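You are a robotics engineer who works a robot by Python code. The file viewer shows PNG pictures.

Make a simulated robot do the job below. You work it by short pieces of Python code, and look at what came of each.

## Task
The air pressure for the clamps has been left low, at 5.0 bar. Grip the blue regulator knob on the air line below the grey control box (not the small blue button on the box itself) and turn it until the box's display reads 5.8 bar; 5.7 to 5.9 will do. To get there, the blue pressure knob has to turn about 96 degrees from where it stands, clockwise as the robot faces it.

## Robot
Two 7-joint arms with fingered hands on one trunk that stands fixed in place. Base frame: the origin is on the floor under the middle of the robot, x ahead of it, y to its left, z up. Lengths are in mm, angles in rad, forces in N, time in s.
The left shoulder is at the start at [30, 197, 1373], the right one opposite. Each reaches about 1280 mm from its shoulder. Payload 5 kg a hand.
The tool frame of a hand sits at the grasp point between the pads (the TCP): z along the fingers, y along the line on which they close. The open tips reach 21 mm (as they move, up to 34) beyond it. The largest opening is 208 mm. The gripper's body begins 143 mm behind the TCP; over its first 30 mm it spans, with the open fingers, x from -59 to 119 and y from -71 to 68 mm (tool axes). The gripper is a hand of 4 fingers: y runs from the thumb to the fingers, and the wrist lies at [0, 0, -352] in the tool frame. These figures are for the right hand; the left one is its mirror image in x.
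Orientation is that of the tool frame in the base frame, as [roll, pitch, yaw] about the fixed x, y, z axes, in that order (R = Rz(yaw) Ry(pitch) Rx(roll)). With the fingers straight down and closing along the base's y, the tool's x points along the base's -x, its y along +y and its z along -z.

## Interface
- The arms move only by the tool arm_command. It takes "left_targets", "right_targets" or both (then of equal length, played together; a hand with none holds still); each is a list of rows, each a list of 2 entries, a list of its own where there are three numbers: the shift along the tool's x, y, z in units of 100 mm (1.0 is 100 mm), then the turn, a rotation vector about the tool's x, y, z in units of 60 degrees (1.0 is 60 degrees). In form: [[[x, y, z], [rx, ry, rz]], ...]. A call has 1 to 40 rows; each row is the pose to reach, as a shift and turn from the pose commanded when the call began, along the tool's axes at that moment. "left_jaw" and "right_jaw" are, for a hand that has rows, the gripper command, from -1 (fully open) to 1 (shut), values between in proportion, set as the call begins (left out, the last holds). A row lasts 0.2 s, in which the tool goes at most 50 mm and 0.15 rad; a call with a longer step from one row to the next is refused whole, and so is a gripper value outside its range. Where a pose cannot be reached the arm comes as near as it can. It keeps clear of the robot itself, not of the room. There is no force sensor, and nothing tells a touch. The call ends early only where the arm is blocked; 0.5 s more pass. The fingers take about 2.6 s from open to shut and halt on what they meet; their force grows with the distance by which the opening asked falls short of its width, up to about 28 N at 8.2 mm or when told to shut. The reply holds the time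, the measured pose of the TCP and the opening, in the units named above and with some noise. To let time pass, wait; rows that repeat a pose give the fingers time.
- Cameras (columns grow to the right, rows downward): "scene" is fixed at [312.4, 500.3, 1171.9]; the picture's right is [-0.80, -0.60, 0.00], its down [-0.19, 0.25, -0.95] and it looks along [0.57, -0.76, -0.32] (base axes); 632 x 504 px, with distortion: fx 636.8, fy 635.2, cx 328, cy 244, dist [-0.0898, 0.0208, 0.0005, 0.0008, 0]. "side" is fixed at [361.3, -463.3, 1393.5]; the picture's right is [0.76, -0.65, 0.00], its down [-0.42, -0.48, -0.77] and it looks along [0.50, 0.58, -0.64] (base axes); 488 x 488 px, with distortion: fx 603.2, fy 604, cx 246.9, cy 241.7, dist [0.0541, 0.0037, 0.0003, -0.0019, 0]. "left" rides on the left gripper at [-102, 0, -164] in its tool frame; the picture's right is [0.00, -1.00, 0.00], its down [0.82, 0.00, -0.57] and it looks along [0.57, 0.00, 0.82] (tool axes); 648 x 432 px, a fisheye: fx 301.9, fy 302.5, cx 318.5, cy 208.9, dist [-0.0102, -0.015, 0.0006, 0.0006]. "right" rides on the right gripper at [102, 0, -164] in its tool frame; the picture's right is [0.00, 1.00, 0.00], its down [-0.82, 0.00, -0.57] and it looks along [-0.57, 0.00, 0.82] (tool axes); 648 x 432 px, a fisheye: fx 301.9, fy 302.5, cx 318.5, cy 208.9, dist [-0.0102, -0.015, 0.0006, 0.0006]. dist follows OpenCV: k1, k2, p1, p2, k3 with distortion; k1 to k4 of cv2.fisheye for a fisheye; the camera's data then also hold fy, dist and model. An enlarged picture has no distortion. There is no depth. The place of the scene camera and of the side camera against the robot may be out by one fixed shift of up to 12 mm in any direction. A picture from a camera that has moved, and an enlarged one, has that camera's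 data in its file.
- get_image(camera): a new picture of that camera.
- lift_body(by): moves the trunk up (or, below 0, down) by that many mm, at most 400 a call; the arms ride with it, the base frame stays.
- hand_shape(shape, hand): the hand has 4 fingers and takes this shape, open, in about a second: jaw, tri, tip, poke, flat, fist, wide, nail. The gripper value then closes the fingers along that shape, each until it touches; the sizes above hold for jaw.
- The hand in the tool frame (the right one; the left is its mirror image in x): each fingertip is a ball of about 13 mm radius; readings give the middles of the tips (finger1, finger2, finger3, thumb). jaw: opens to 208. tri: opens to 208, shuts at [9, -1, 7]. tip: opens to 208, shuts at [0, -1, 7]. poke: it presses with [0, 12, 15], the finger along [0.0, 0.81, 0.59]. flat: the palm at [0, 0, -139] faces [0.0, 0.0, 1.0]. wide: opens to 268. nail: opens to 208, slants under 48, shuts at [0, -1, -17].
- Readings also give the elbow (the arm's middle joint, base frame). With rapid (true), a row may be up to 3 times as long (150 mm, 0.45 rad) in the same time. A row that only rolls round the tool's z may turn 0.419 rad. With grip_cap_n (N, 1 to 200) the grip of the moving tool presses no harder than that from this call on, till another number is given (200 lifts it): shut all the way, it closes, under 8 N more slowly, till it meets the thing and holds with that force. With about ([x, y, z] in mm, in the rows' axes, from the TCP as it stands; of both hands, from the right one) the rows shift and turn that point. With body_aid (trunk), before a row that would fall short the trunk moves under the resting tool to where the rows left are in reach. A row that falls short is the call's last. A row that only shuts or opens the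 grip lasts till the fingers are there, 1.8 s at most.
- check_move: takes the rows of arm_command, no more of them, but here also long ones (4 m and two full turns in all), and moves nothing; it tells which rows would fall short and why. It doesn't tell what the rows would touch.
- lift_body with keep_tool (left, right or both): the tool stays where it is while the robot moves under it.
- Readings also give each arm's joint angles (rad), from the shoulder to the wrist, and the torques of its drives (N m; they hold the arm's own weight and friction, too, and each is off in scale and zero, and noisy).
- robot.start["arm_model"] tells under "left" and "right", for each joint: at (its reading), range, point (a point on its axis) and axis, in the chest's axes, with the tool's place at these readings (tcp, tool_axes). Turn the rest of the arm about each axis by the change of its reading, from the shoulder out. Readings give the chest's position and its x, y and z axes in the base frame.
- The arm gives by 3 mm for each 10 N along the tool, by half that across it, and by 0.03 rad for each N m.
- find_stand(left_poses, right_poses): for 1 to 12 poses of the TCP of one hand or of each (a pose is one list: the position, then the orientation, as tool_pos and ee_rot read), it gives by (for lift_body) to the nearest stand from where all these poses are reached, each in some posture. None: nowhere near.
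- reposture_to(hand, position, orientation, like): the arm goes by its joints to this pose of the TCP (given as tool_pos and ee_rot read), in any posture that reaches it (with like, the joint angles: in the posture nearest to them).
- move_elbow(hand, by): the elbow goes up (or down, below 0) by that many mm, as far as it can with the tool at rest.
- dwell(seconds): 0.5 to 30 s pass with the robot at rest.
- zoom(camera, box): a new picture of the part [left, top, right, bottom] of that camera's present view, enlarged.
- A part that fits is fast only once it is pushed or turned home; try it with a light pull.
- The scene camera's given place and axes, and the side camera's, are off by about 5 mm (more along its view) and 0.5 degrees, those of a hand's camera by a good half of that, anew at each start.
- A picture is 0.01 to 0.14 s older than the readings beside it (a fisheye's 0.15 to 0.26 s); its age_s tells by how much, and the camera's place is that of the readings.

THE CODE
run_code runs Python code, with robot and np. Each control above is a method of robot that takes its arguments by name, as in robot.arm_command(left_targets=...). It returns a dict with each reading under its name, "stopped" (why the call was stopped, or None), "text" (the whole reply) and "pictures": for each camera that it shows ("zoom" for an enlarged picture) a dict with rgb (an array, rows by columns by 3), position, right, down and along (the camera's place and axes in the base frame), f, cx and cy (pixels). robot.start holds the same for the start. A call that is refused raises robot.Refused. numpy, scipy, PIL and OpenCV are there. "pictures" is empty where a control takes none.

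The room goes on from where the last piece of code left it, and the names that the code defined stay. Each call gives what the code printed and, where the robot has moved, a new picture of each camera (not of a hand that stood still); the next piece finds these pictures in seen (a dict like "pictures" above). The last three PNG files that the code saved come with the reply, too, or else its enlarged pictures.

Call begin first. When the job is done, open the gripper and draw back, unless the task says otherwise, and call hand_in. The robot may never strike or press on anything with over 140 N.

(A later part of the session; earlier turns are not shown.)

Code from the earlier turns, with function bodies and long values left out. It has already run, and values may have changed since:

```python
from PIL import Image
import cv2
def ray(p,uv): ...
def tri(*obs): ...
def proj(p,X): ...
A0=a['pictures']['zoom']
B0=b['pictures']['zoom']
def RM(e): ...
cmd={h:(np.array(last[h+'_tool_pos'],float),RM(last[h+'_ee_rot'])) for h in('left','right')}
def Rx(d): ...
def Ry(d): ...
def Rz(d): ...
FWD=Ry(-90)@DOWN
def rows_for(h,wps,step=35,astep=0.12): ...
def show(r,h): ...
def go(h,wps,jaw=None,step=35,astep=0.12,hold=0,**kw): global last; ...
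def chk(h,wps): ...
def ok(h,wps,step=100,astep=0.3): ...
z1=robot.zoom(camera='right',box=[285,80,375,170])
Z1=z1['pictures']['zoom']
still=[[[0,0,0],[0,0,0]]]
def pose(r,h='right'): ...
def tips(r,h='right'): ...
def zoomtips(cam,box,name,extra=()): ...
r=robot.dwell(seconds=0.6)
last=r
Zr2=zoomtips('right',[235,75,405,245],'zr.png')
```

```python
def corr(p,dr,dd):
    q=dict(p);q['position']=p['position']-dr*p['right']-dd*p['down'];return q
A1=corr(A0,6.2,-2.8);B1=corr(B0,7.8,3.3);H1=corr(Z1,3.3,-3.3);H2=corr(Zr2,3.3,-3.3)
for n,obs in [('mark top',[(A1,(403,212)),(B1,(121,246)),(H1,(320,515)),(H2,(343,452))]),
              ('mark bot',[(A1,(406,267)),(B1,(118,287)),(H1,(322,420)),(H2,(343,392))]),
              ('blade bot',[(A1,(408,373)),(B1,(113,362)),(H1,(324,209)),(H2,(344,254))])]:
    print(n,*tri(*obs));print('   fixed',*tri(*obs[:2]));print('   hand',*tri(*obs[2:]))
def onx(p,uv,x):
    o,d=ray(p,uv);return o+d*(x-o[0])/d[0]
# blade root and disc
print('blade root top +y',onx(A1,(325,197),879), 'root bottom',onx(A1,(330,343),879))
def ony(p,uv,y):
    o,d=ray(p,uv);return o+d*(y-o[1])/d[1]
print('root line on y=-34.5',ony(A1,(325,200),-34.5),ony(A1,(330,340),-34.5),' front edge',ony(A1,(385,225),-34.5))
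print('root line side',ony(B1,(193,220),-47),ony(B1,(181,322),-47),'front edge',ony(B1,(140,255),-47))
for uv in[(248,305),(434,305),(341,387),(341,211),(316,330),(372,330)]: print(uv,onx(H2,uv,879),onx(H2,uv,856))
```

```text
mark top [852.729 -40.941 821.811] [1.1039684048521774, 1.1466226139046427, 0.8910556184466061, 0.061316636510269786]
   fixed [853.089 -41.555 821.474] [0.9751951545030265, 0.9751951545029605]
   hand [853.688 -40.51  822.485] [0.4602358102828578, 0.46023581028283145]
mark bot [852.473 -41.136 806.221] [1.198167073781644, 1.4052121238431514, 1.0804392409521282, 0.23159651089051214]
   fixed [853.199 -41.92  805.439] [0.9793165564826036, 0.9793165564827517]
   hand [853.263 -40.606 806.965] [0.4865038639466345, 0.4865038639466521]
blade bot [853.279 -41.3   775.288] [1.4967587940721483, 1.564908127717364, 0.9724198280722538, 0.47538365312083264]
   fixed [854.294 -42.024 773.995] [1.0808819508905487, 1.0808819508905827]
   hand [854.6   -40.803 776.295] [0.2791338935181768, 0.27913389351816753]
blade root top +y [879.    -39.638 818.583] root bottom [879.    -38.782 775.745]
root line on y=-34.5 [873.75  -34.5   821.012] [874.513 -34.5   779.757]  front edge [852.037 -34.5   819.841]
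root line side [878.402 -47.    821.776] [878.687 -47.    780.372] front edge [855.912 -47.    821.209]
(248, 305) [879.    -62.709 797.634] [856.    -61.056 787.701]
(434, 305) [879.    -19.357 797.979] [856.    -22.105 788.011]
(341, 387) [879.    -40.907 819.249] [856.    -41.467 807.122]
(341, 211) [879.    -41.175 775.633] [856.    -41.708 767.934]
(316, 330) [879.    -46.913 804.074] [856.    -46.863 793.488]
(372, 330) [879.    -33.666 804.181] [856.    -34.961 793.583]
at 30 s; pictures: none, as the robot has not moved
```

```python
cmd['right']=pose(last)
r=go('right',[([825,-39.7,798.5],FWD),([850,-39.7,798.5],FWD)],step=6,hold=2)
r=robot.dwell(seconds=0.6);last=r;show(r,'right')
Zr3=zoomtips('right',[235,95,405,265],'zr.png')
Zs3=zoomtips('scene',[190,280,300,390],'zs.png')
Zd3=zoomtips('side',[275,220,385,330],'zd.png')
```

```text
t 32.1 stopped None
  right tool_pos [848.5, -41.0, 799.6]
  right ee_rot [1.443, 1.569, 1.444]
  right opening 47.0
  right fingertips [[36.6, 35.7, 9.1], [-0.6, 35.7, 8.7], [-37.3, 35.3, 7.5], [-0.3, -38.7, 5.0]]
  right joint angles [-0.082, 1.805, -0.183, 1.435, 0.119, -1.653, -1.73]
  right joint torques [-19.4, -60.39, 2.25, -4.15, -1.28, -4.91, -0.77]
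  right elbow [482.7, -115.3, 1240.8]
  err [-1.5 -1.3  1.1] [ 0.102 -0.013  0.057]
t 32.7 stopped None
  right tool_pos [848.6, -41.0, 799.6]
  right ee_rot [1.623, 1.568, 1.627]
  right opening 47.0
  right fingertips [[36.6, 35.7, 9.1], [-0.6, 35.7, 8.7], [-37.3, 35.3, 7.5], [-0.3, -38.7, 5.0]]
  right joint angles [-0.082, 1.805, -0.183, 1.435, 0.119, -1.651, -1.73]
  right joint torques [-19.06, -59.94, 2.31, -4.19, -1.18, -5.0, -0.83]
  right elbow [482.7, -115.3, 1240.8]
right [521.873 175.173]
right [501.479 365.981]
right [483.722 521.2  ]
right [103.29  376.341]
scene [234.272 379.517]
scene [228.839 262.572]
scene [226.415 144.02 ]
scene [415.917 176.755]
side [ 94.011 262.06 ]
side [ 99.192 181.381]
side [103.694  99.067]
side [256.477 304.723]
at 33 s; pictures: scene, right, side, zr.png, zs.png, zd.png
```

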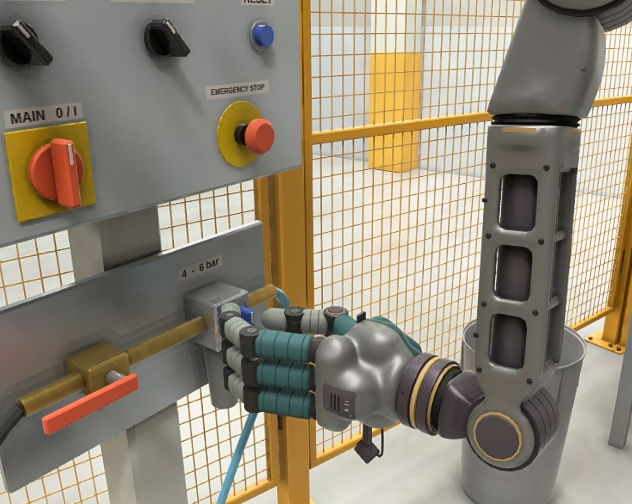

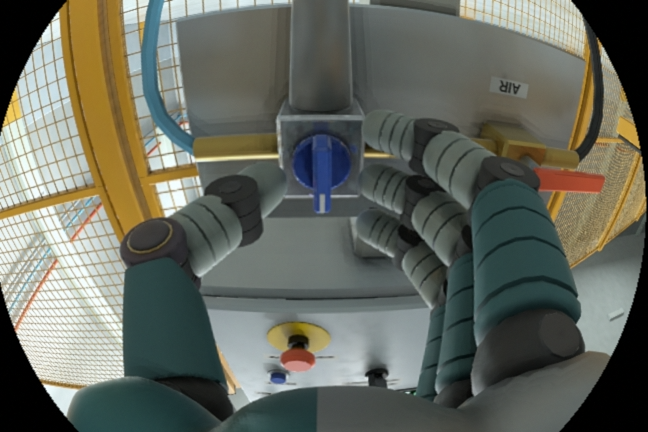

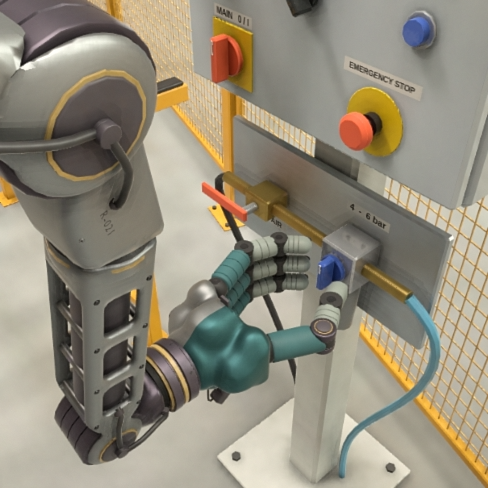

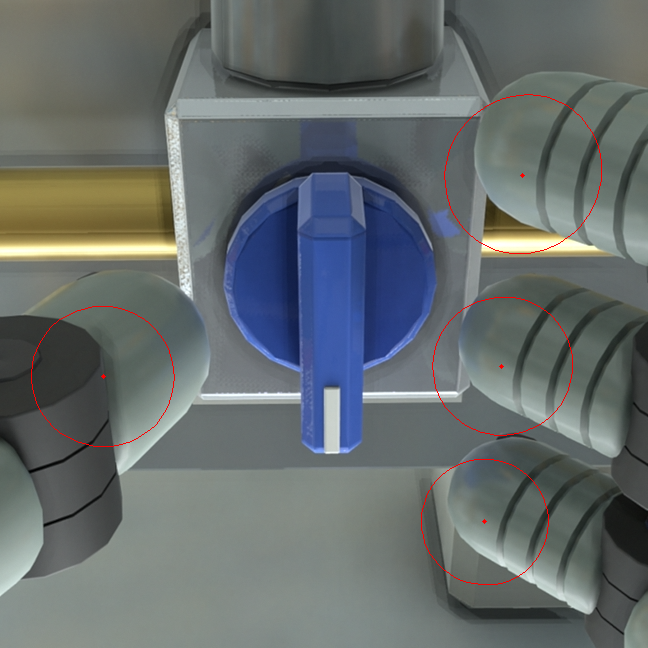

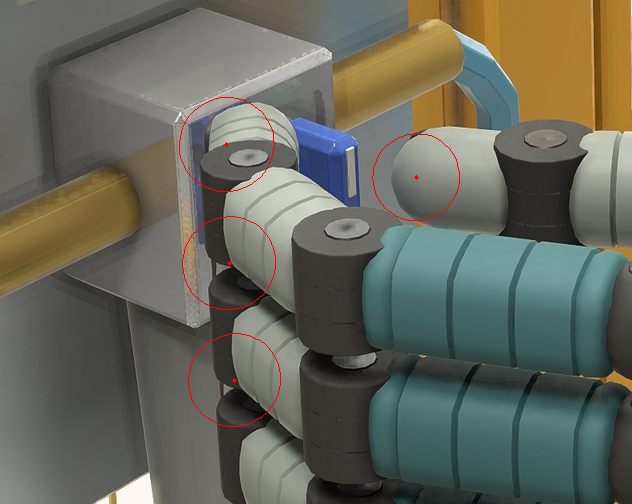

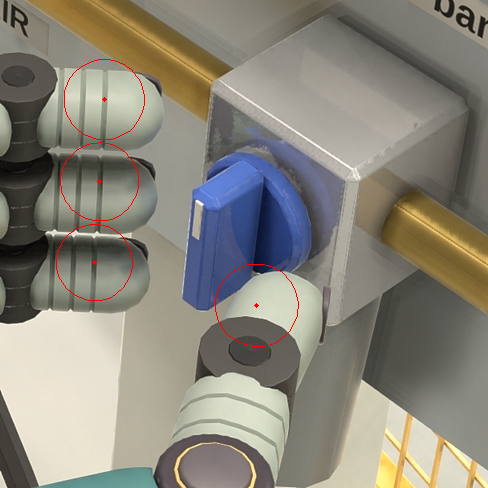

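```python
r=go('right',[([855,-39.9,797.6],FWD)],step=3,hold=2)
r=robot.arm_command(right_targets=still*2,right_jaw=0.8);show(r,'right')
r=robot.arm_command(right_targets=still*3,right_jaw=1.0);r=robot.dwell(seconds=1.0);last=r;show(r,'right')
def zo(cam,box,name):
    Z=robot.zoom(camera=cam,box=box)['pictures']['zoom'];Image.fromarray(Z['rgb']).save(name);return Z
Zr4=zo('right',[235,95,405,265],'zr.png')
Zs4=zo('scene',[190,280,300,390],'zs.png')
Zd4=zo('side',[275,220,385,330],'zd.png')
```

```text
t 33.6 stopped None
  right tool_pos [854.1, -40.4, 797.9]
  right ee_rot [-1.992, 1.57, -1.99]
  right opening 47.0
  right fingertips [[36.6, 35.7, 9.1], [-0.6, 35.7, 8.7], [-37.3, 35.3, 7.5], [-0.3, -38.7, 5.0]]
  right joint angles [-0.08, 1.808, -0.187, 1.415, 0.119, -1.639, -1.728]
  right joint torques [-18.85, -60.23, 2.15, -4.09, -1.27, -4.91, -0.8]
  right elbow [481.5, -118.1, 1237.1]
  err [-0.9 -0.5  0.3] [-0.042  0.019  0.115]
t 35.0 stopped None
  right tool_pos [854.1, -40.4, 797.9]
  right ee_rot [1.549, 1.569, 1.554]
  right opening 21.5
  right fingertips [[36.6, 22.7, 7.9], [-0.3, 22.3, 7.8], [-36.9, 23.1, 7.9], [0.1, -25.2, 5.3]]
  right joint angles [-0.08, 1.806, -0.187, 1.417, 0.119, -1.637, -1.728]
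  right joint torques [-19.35, -60.32, 1.96, -4.88, -1.11, -4.91, -0.77]
  right elbow [481.5, -118.1, 1237.1]
t 37.7 stopped None
  right tool_pos [855.5, -41.3, 798.0]
  right ee_rot [1.776, 1.57, 1.777]
  right opening 5.0
  right fingertips [[36.6, -0.3, 4.4], [0.0, 17.9, 8.0], [-37.3, 10.3, 7.0], [0.1, -16.5, 3.6]]
  right joint angles [-0.079, 1.806, -0.188, 1.417, 0.117, -1.635, -1.728]
  right joint torques [-21.96, -57.36, 3.38, -2.6, -2.32, -4.67, -0.86]
  right elbow [484.8, -117.0, 1240.9]
at 38 s; pictures: scene, right, side, zr.png, zs.png, zd.png
```

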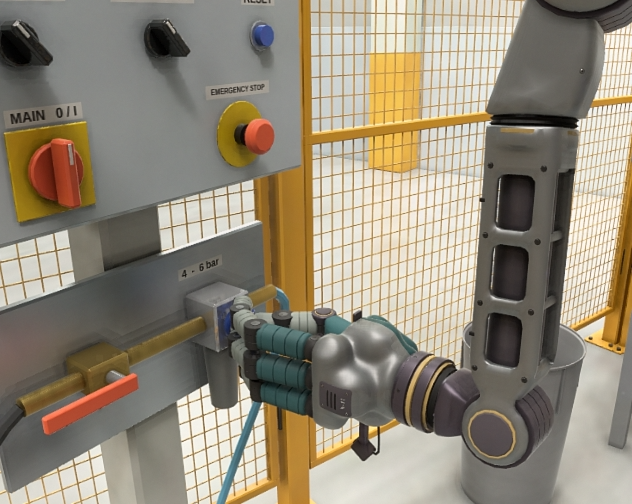

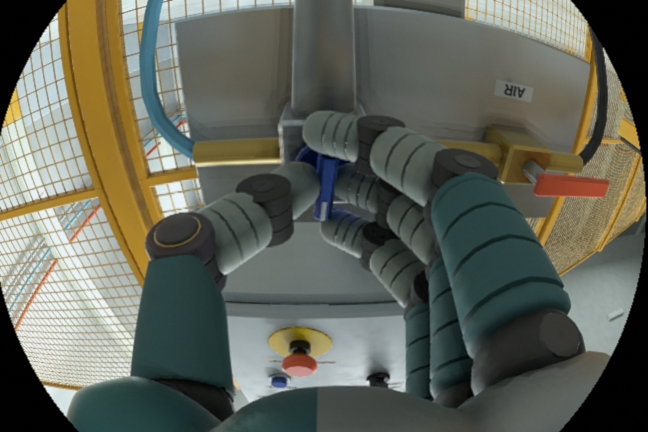

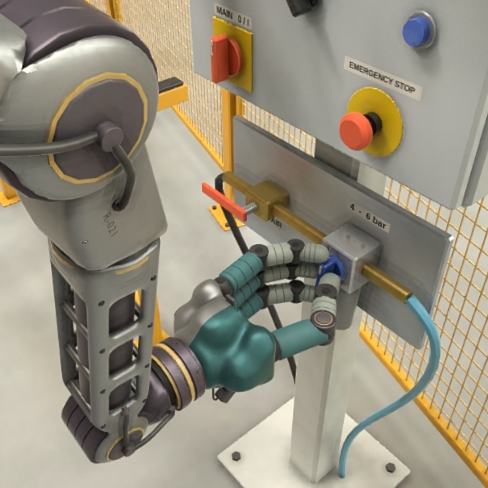

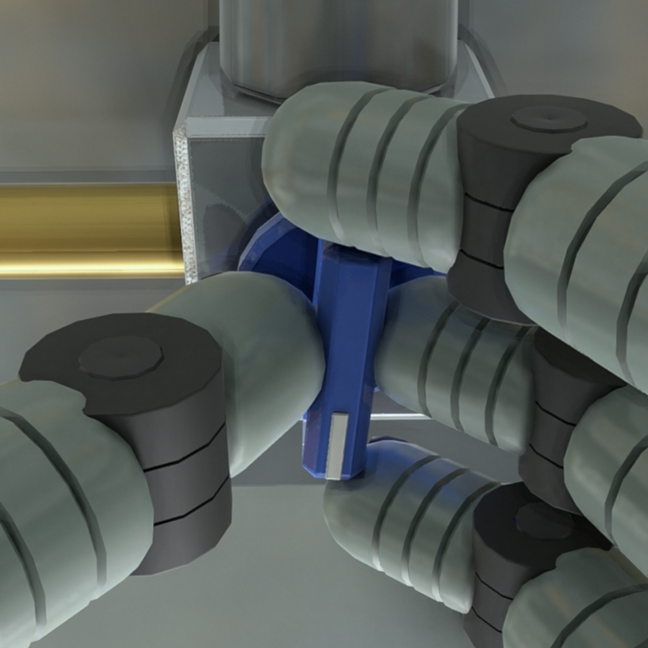

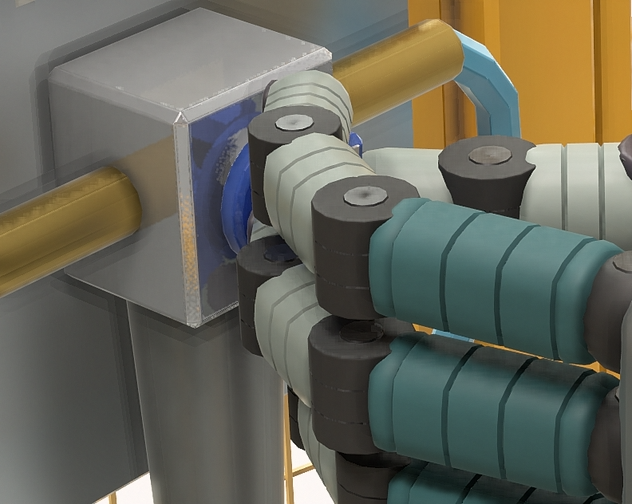

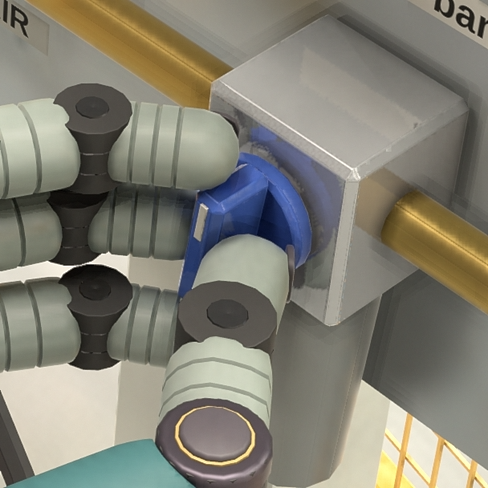

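```python
P=np.array([855,-40.3,797.6])
def turn(deg,astep=0.05):
    global last
    r=go('right',[(P,Rx(deg)@FWD)],astep=astep,hold=1)
    r=robot.dwell(seconds=0.6);last=r
    zo('left',[270,140,490,270],'zl.png');zo('right',[235,95,405,265],'zr.png');zo('side',[275,220,385,330],'zd.png')
turn(35)
```

```text
t 40.6 stopped None
  right tool_pos [853.7, -40.7, 797.6]
  right ee_rot [1.574, 0.961, 1.577]
  right opening 3.4
  right fingertips [[36.8, -1.2, 3.9], [0.0, 17.9, 8.0], [-37.3, 9.7, 8.4], [-0.1, -15.8, 4.7]]
  right joint angles [0.061, 1.789, -0.049, 1.417, -0.056, -1.641, -1.267]
  right joint torques [-18.36, -56.71, 5.14, -1.72, -1.7, -5.07, -0.76]
  right elbow [486.5, -175.4, 1224.7]
  err [-1.3 -0.4  0. ] [-0.062  0.105  0.205]
at 41 s; pictures: scene, right, side, zl.png, zr.png, zd.png
```

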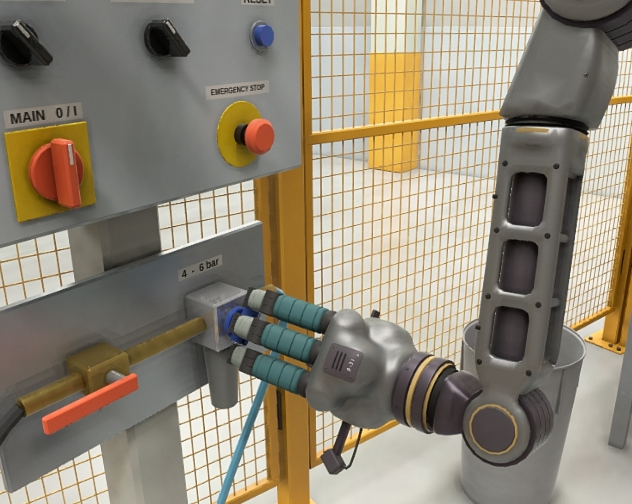

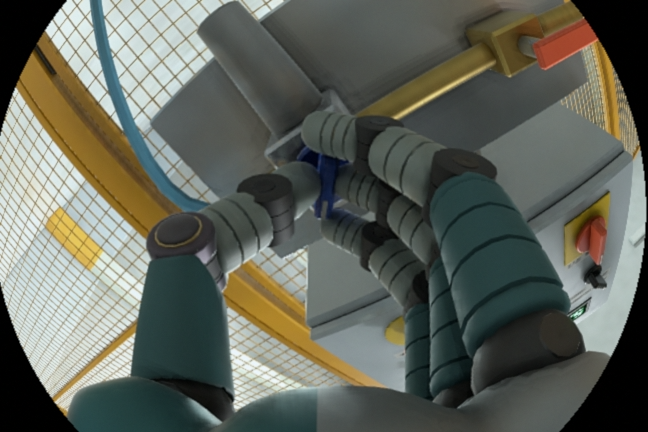

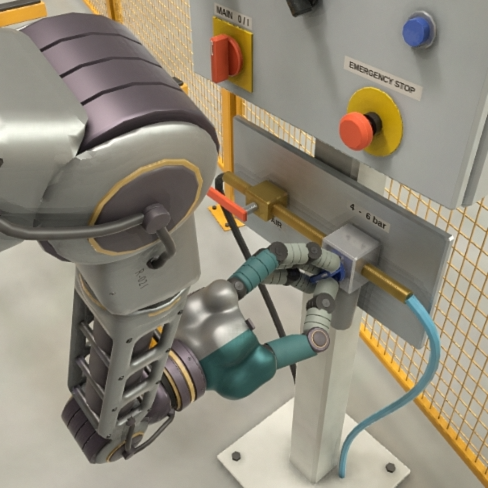

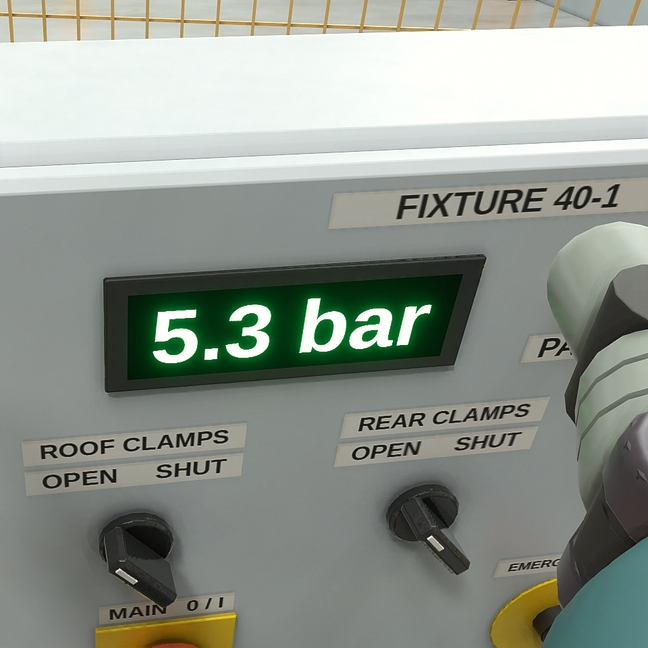

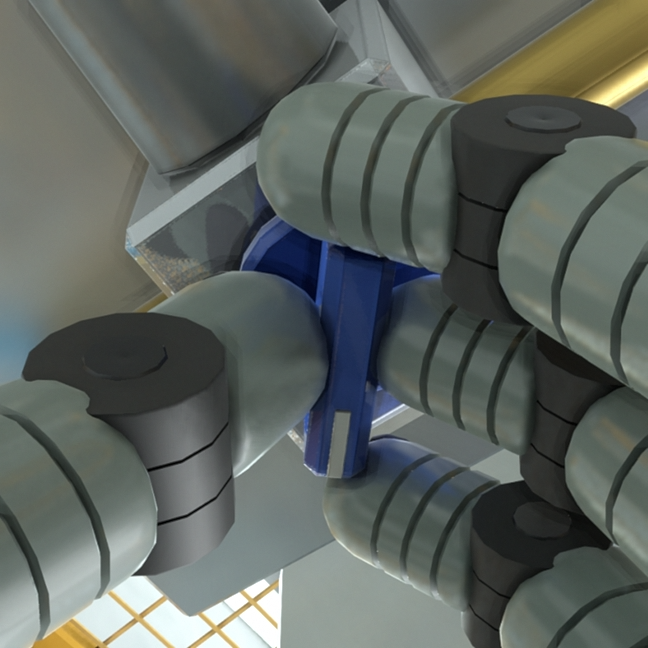

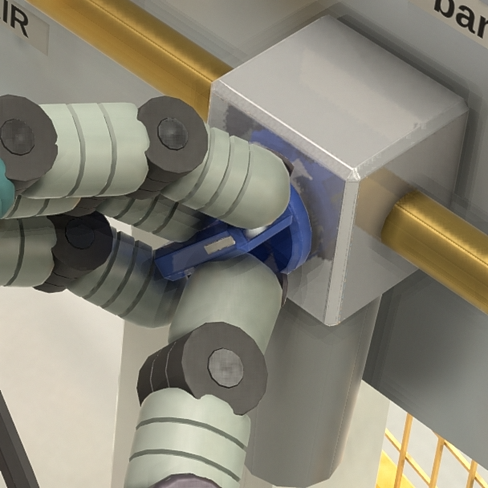

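```python
turn(70)
L70=robot.get_image(camera='left')['pictures']['left']
turn(92)
```

```text
t 44.1 stopped None
  right tool_pos [855.0, -39.8, 798.5]
  right ee_rot [1.574, 0.347, 1.574]
  right opening 3.2
  right fingertips [[36.8, -1.2, 3.9], [0.0, 17.9, 8.0], [-37.3, 9.7, 8.4], [-0.1, -15.8, 4.7]]
  right joint angles [0.199, 1.792, 0.096, 1.419, -0.222, -1.621, -0.805]
  right joint torques [-20.04, -55.78, 8.34, 2.02, -3.29, -5.17, -0.86]
  right elbow [477.1, -228.8, 1206.3]
  err [0.  0.5 0.9] [0.118 0.173 0.121]
t 46.6 stopped None
  right tool_pos [854.3, -38.2, 797.7]
  right ee_rot [1.566, -0.038, 1.574]
  right opening 2.9
  right fingertips [[36.8, -1.2, 3.9], [0.0, 17.9, 8.0], [-36.2, 9.0, 7.5], [-0.1, -15.8, 4.7]]
  right joint angles [0.281, 1.808, 0.178, 1.414, -0.323, -1.602, -0.504]
  right joint torques [-15.06, -52.7, 8.74, 2.72, -2.02, -5.09, -0.97]
  right elbow [467.8, -256.2, 1186.3]
  err [-0.7  2.1  0.1] [ 0.178 -0.274  0.174]
at 47 s; pictures: scene, right, side, zl.png, zr.png, zd.png
```

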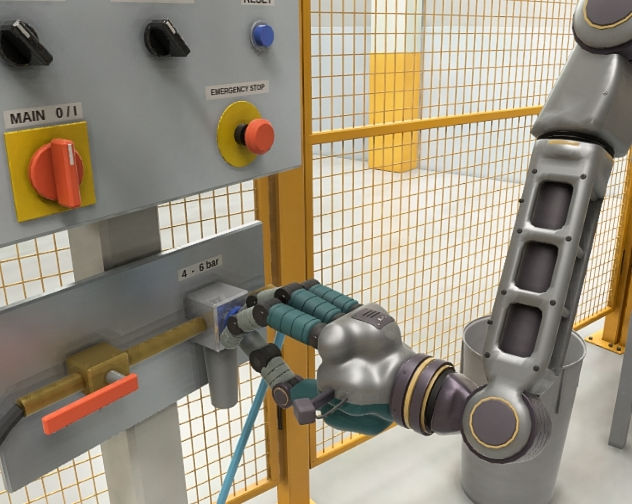

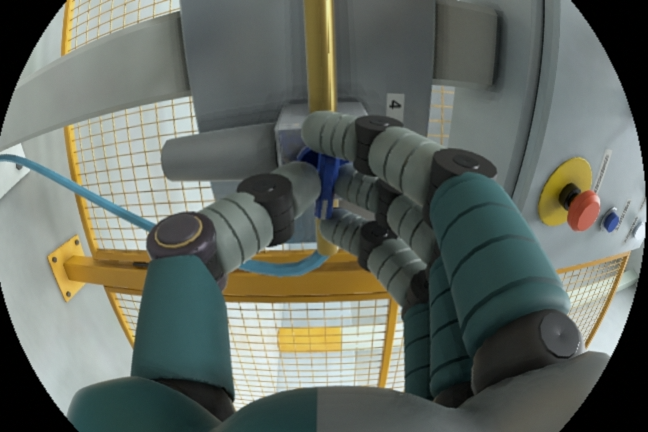

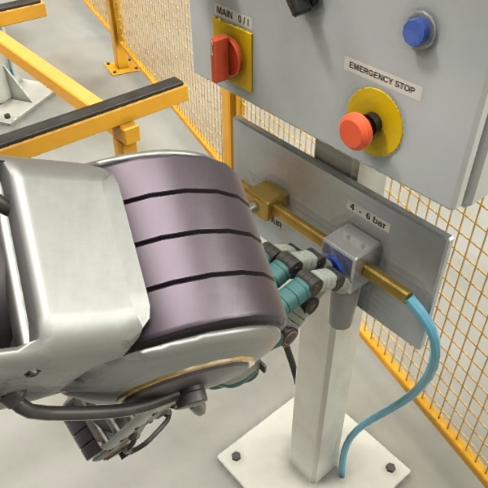

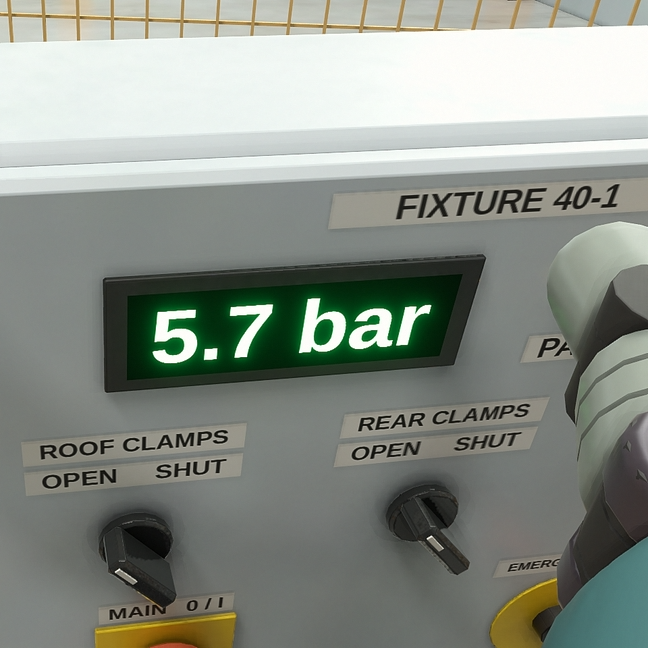

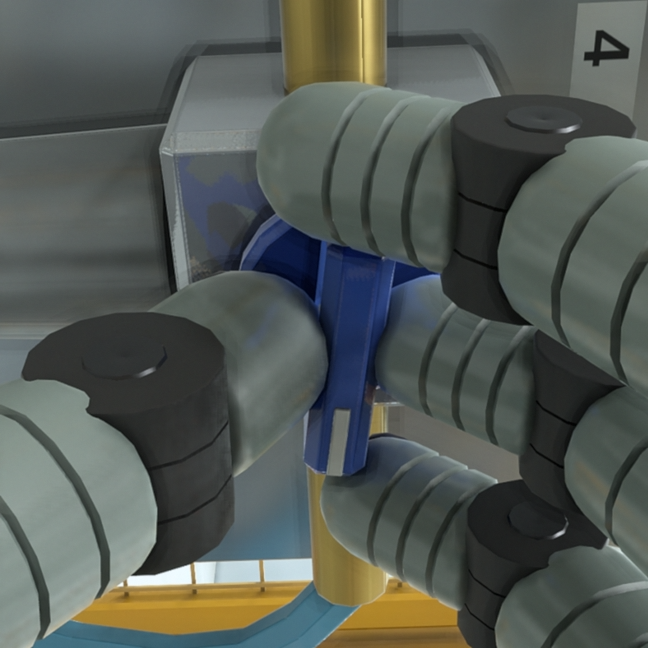

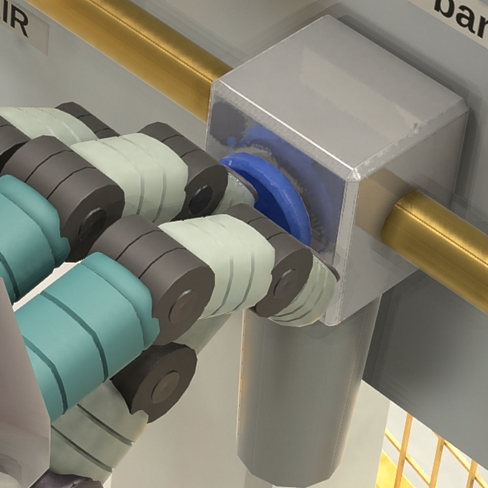

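```python
ims=[L70['rgb'][160:250,290:460]]
for i in range(3):
    r=robot.dwell(seconds=1.5);last=r
    ims.append(robot.get_image(camera='left')['pictures']['left']['rgb'][160:250,290:460])
Image.fromarray(np.hstack(ims)).resize((1360,180)).save('seq.png')
```

```text
at 52 s; pictures: scene, side, seq.png
```

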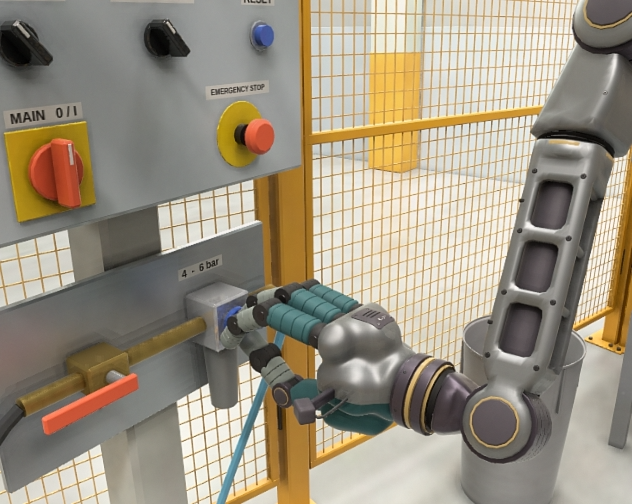

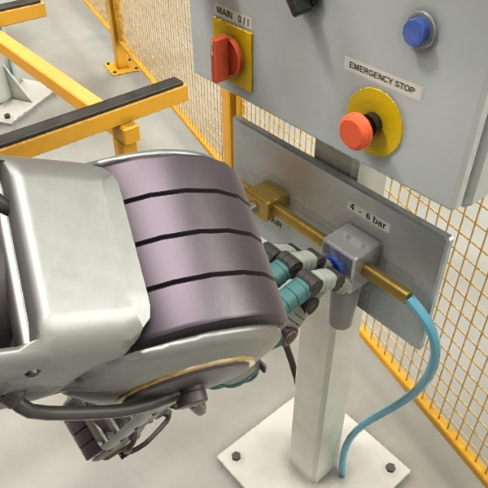

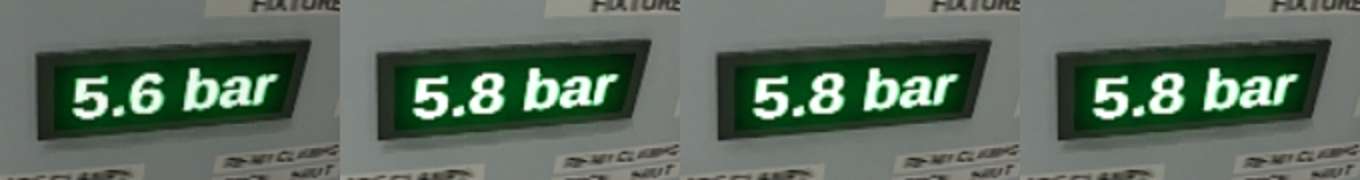

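```python
r=robot.arm_command(right_targets=still*4,right_jaw=0.55);r=robot.dwell(seconds=2.0);last=r;show(r,'right')
zo('left',[270,140,490,270],'zl.png');Zr6=zo('right',[235,95,405,265],'zr.png');_=zo('scene',[190,280,300,390],'zs.png')
```

```text
t 55.9 stopped None
  right tool_pos [853.3, -39.0, 797.5]
  right ee_rot [1.569, -0.035, 1.572]
  right opening 46.0
  right fingertips [[36.5, 35.7, 8.7], [0.5, 36.0, 9.3], [-36.7, 36.6, 8.5], [-0.9, -38.5, 6.0]]
  right joint angles [0.283, 1.806, 0.176, 1.419, -0.323, -1.602, -0.504]
  right joint torques [-18.82, -54.4, 10.01, 1.42, -3.12, -4.29, -0.89]
  right elbow [467.0, -258.7, 1189.0]
at 56 s; pictures: scene, right, left, side, zl.png, zr.png, zs.png
```

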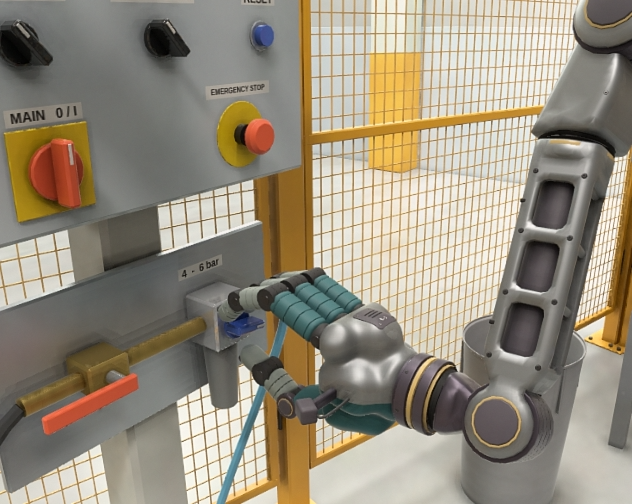

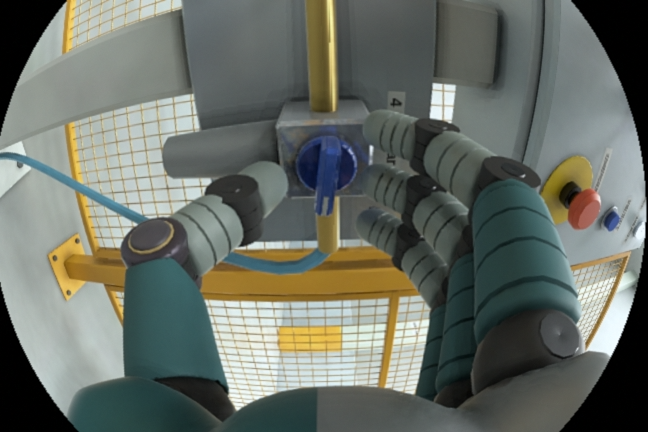

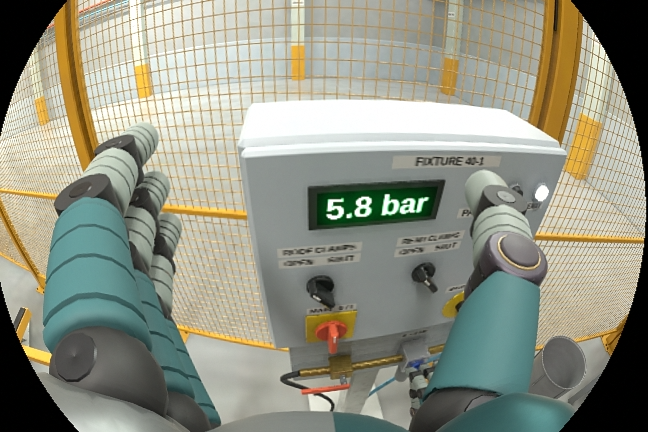

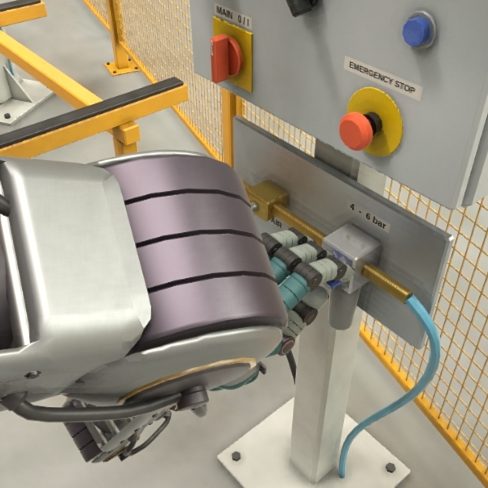

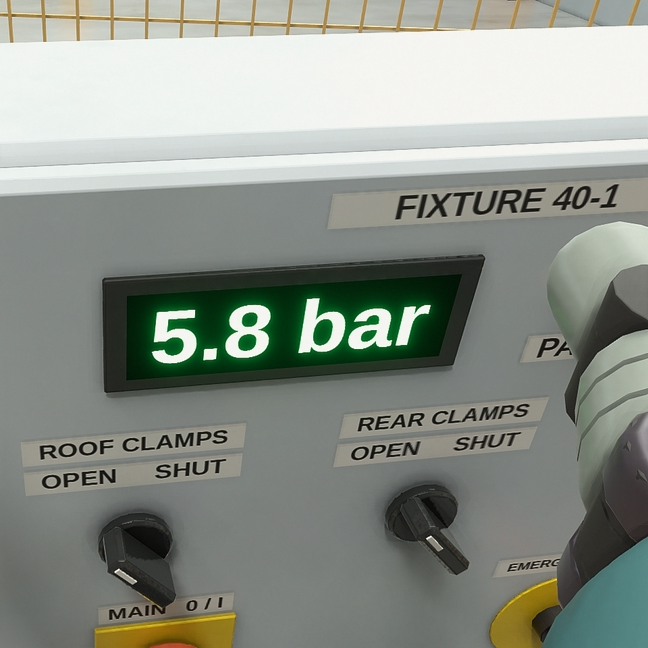

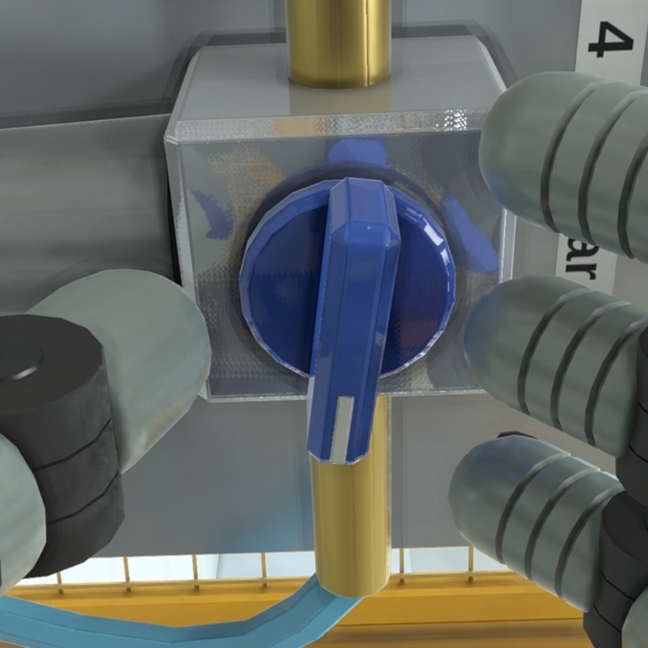

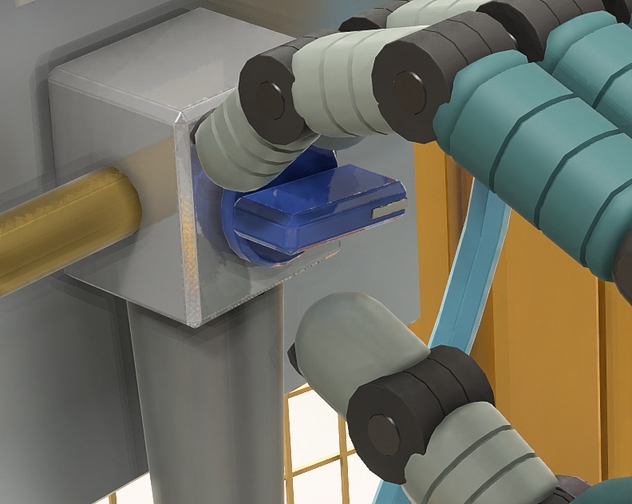

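```python
Q=Rx(92)@FWD
r=go('right',[([810,-40.3,797.6],Q)],step=9)
wp=[([730,-60,805],Q),([690,-120,850],Ry(15)@Q)]
if ok('right',wp):
    r=go('right',wp,step=25,astep=0.08)
    r=robot.arm_command(right_targets=still*3,right_jaw=-1)
r=robot.dwell(seconds=5);last=r;show(r,'right')
zo('left',[270,140,490,270],'zl.png');_=zo('scene',[0,0,320,460],'zs.png')
```

```text
t 57.3 stopped None
  right tool_pos [808.1, -38.7, 799.3]
  right ee_rot [1.572, -0.035, 1.576]
  right opening 46.0
  right fingertips [[36.5, 35.7, 8.7], [0.5, 36.0, 9.3], [-36.7, 36.6, 8.5], [-0.9, -38.5, 6.0]]
  right joint angles [0.304, 1.806, 0.166, 1.517, -0.344, -1.691, -0.529]
  right joint torques [-18.4, -50.94, 10.42, 4.51, -3.28, -4.36, -0.94]
  right elbow [464.9, -265.8, 1183.8]
  err [-1.9  1.6  1.7] [0.005 0.069 0.301]
every row is in reach
right fingertips at the last pose, as now bent (base frame): [[707.0, -85.0, 884.0], [706.0, -122.0, 883.0], [706.0, -159.0, 882.0], [684.0, -119.0, 812.0]]
t 59.4 stopped None
  right tool_pos [688.4, -119.3, 849.4]
  right ee_rot [1.834, -0.034, 1.565]
  right opening 45.9
  right fingertips [[36.5, 35.7, 8.7], [0.5, 36.0, 9.3], [-36.7, 36.6, 8.5], [0.0, -39.3, 6.4]]
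  right joint angles [0.408, 1.518, 0.126, 2.091, -0.276, -1.74, -0.576]
  right joint torques [-17.73, -46.41, 9.73, 12.77, -3.46, -4.05, -0.97]
  right elbow [473.4, -364.3, 1292.3]
  err [-1.6  0.7 -0.6] [0.017 0.072 0.188]
t 67.0 stopped None
  right tool_pos [687.6, -119.6, 848.7]
  right ee_rot [1.834, -0.034, 1.565]
  right opening 206.4
  right fingertips [[37.3, 116.7, 9.6], [0.3, 117.0, 7.9], [-37.6, 117.4, 8.8], [0.0, -119.1, 5.8]]
  right joint angles [0.408, 1.517, 0.126, 2.093, -0.274, -1.74, -0.576]
  right joint torques [-16.39, -47.29, 9.72, 13.09, -3.33, -4.03, -0.97]
  right elbow [473.4, -364.3, 1292.3]
at 67 s; pictures: scene, right, left, side, zl.png, zs.png
```

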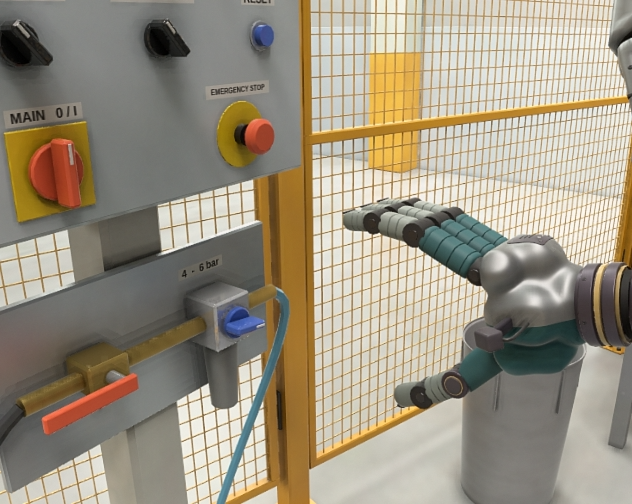

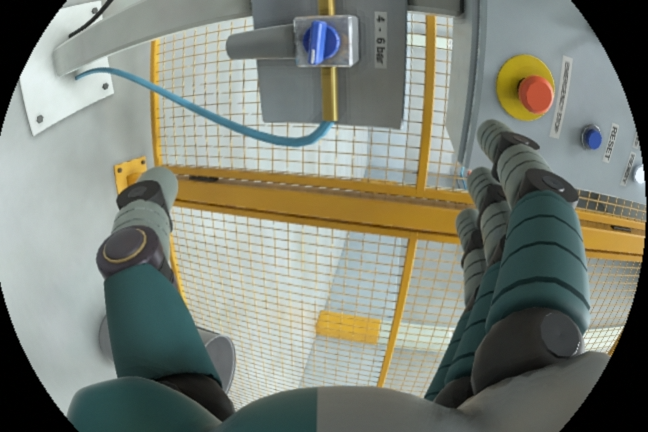

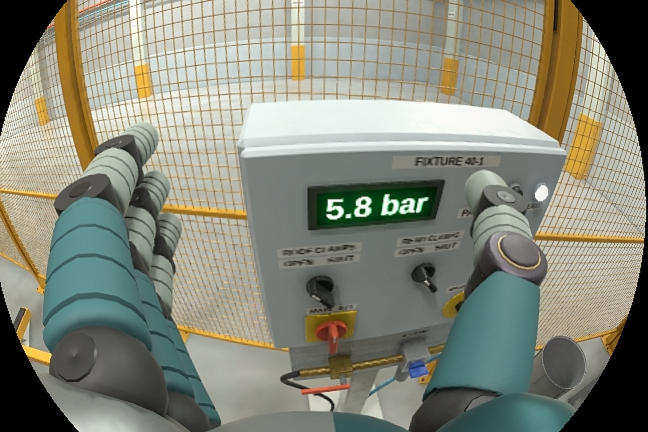

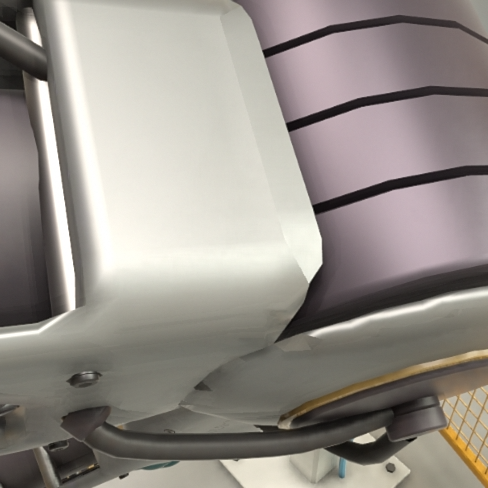

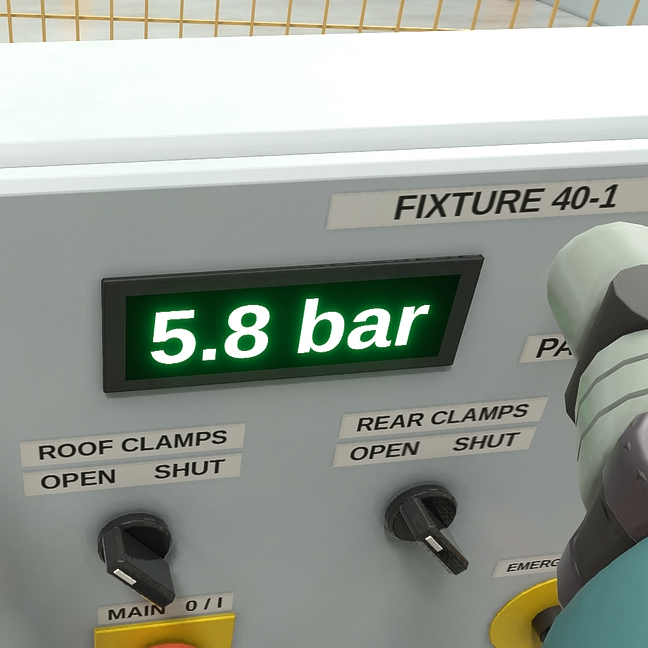

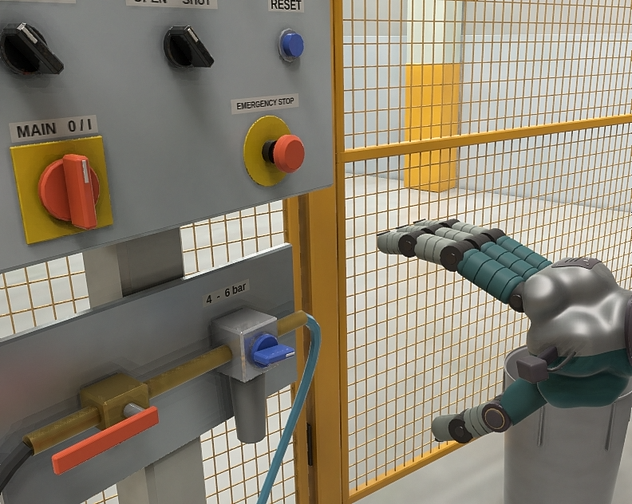

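Request:
hand_in()

```text
Handed in.
```

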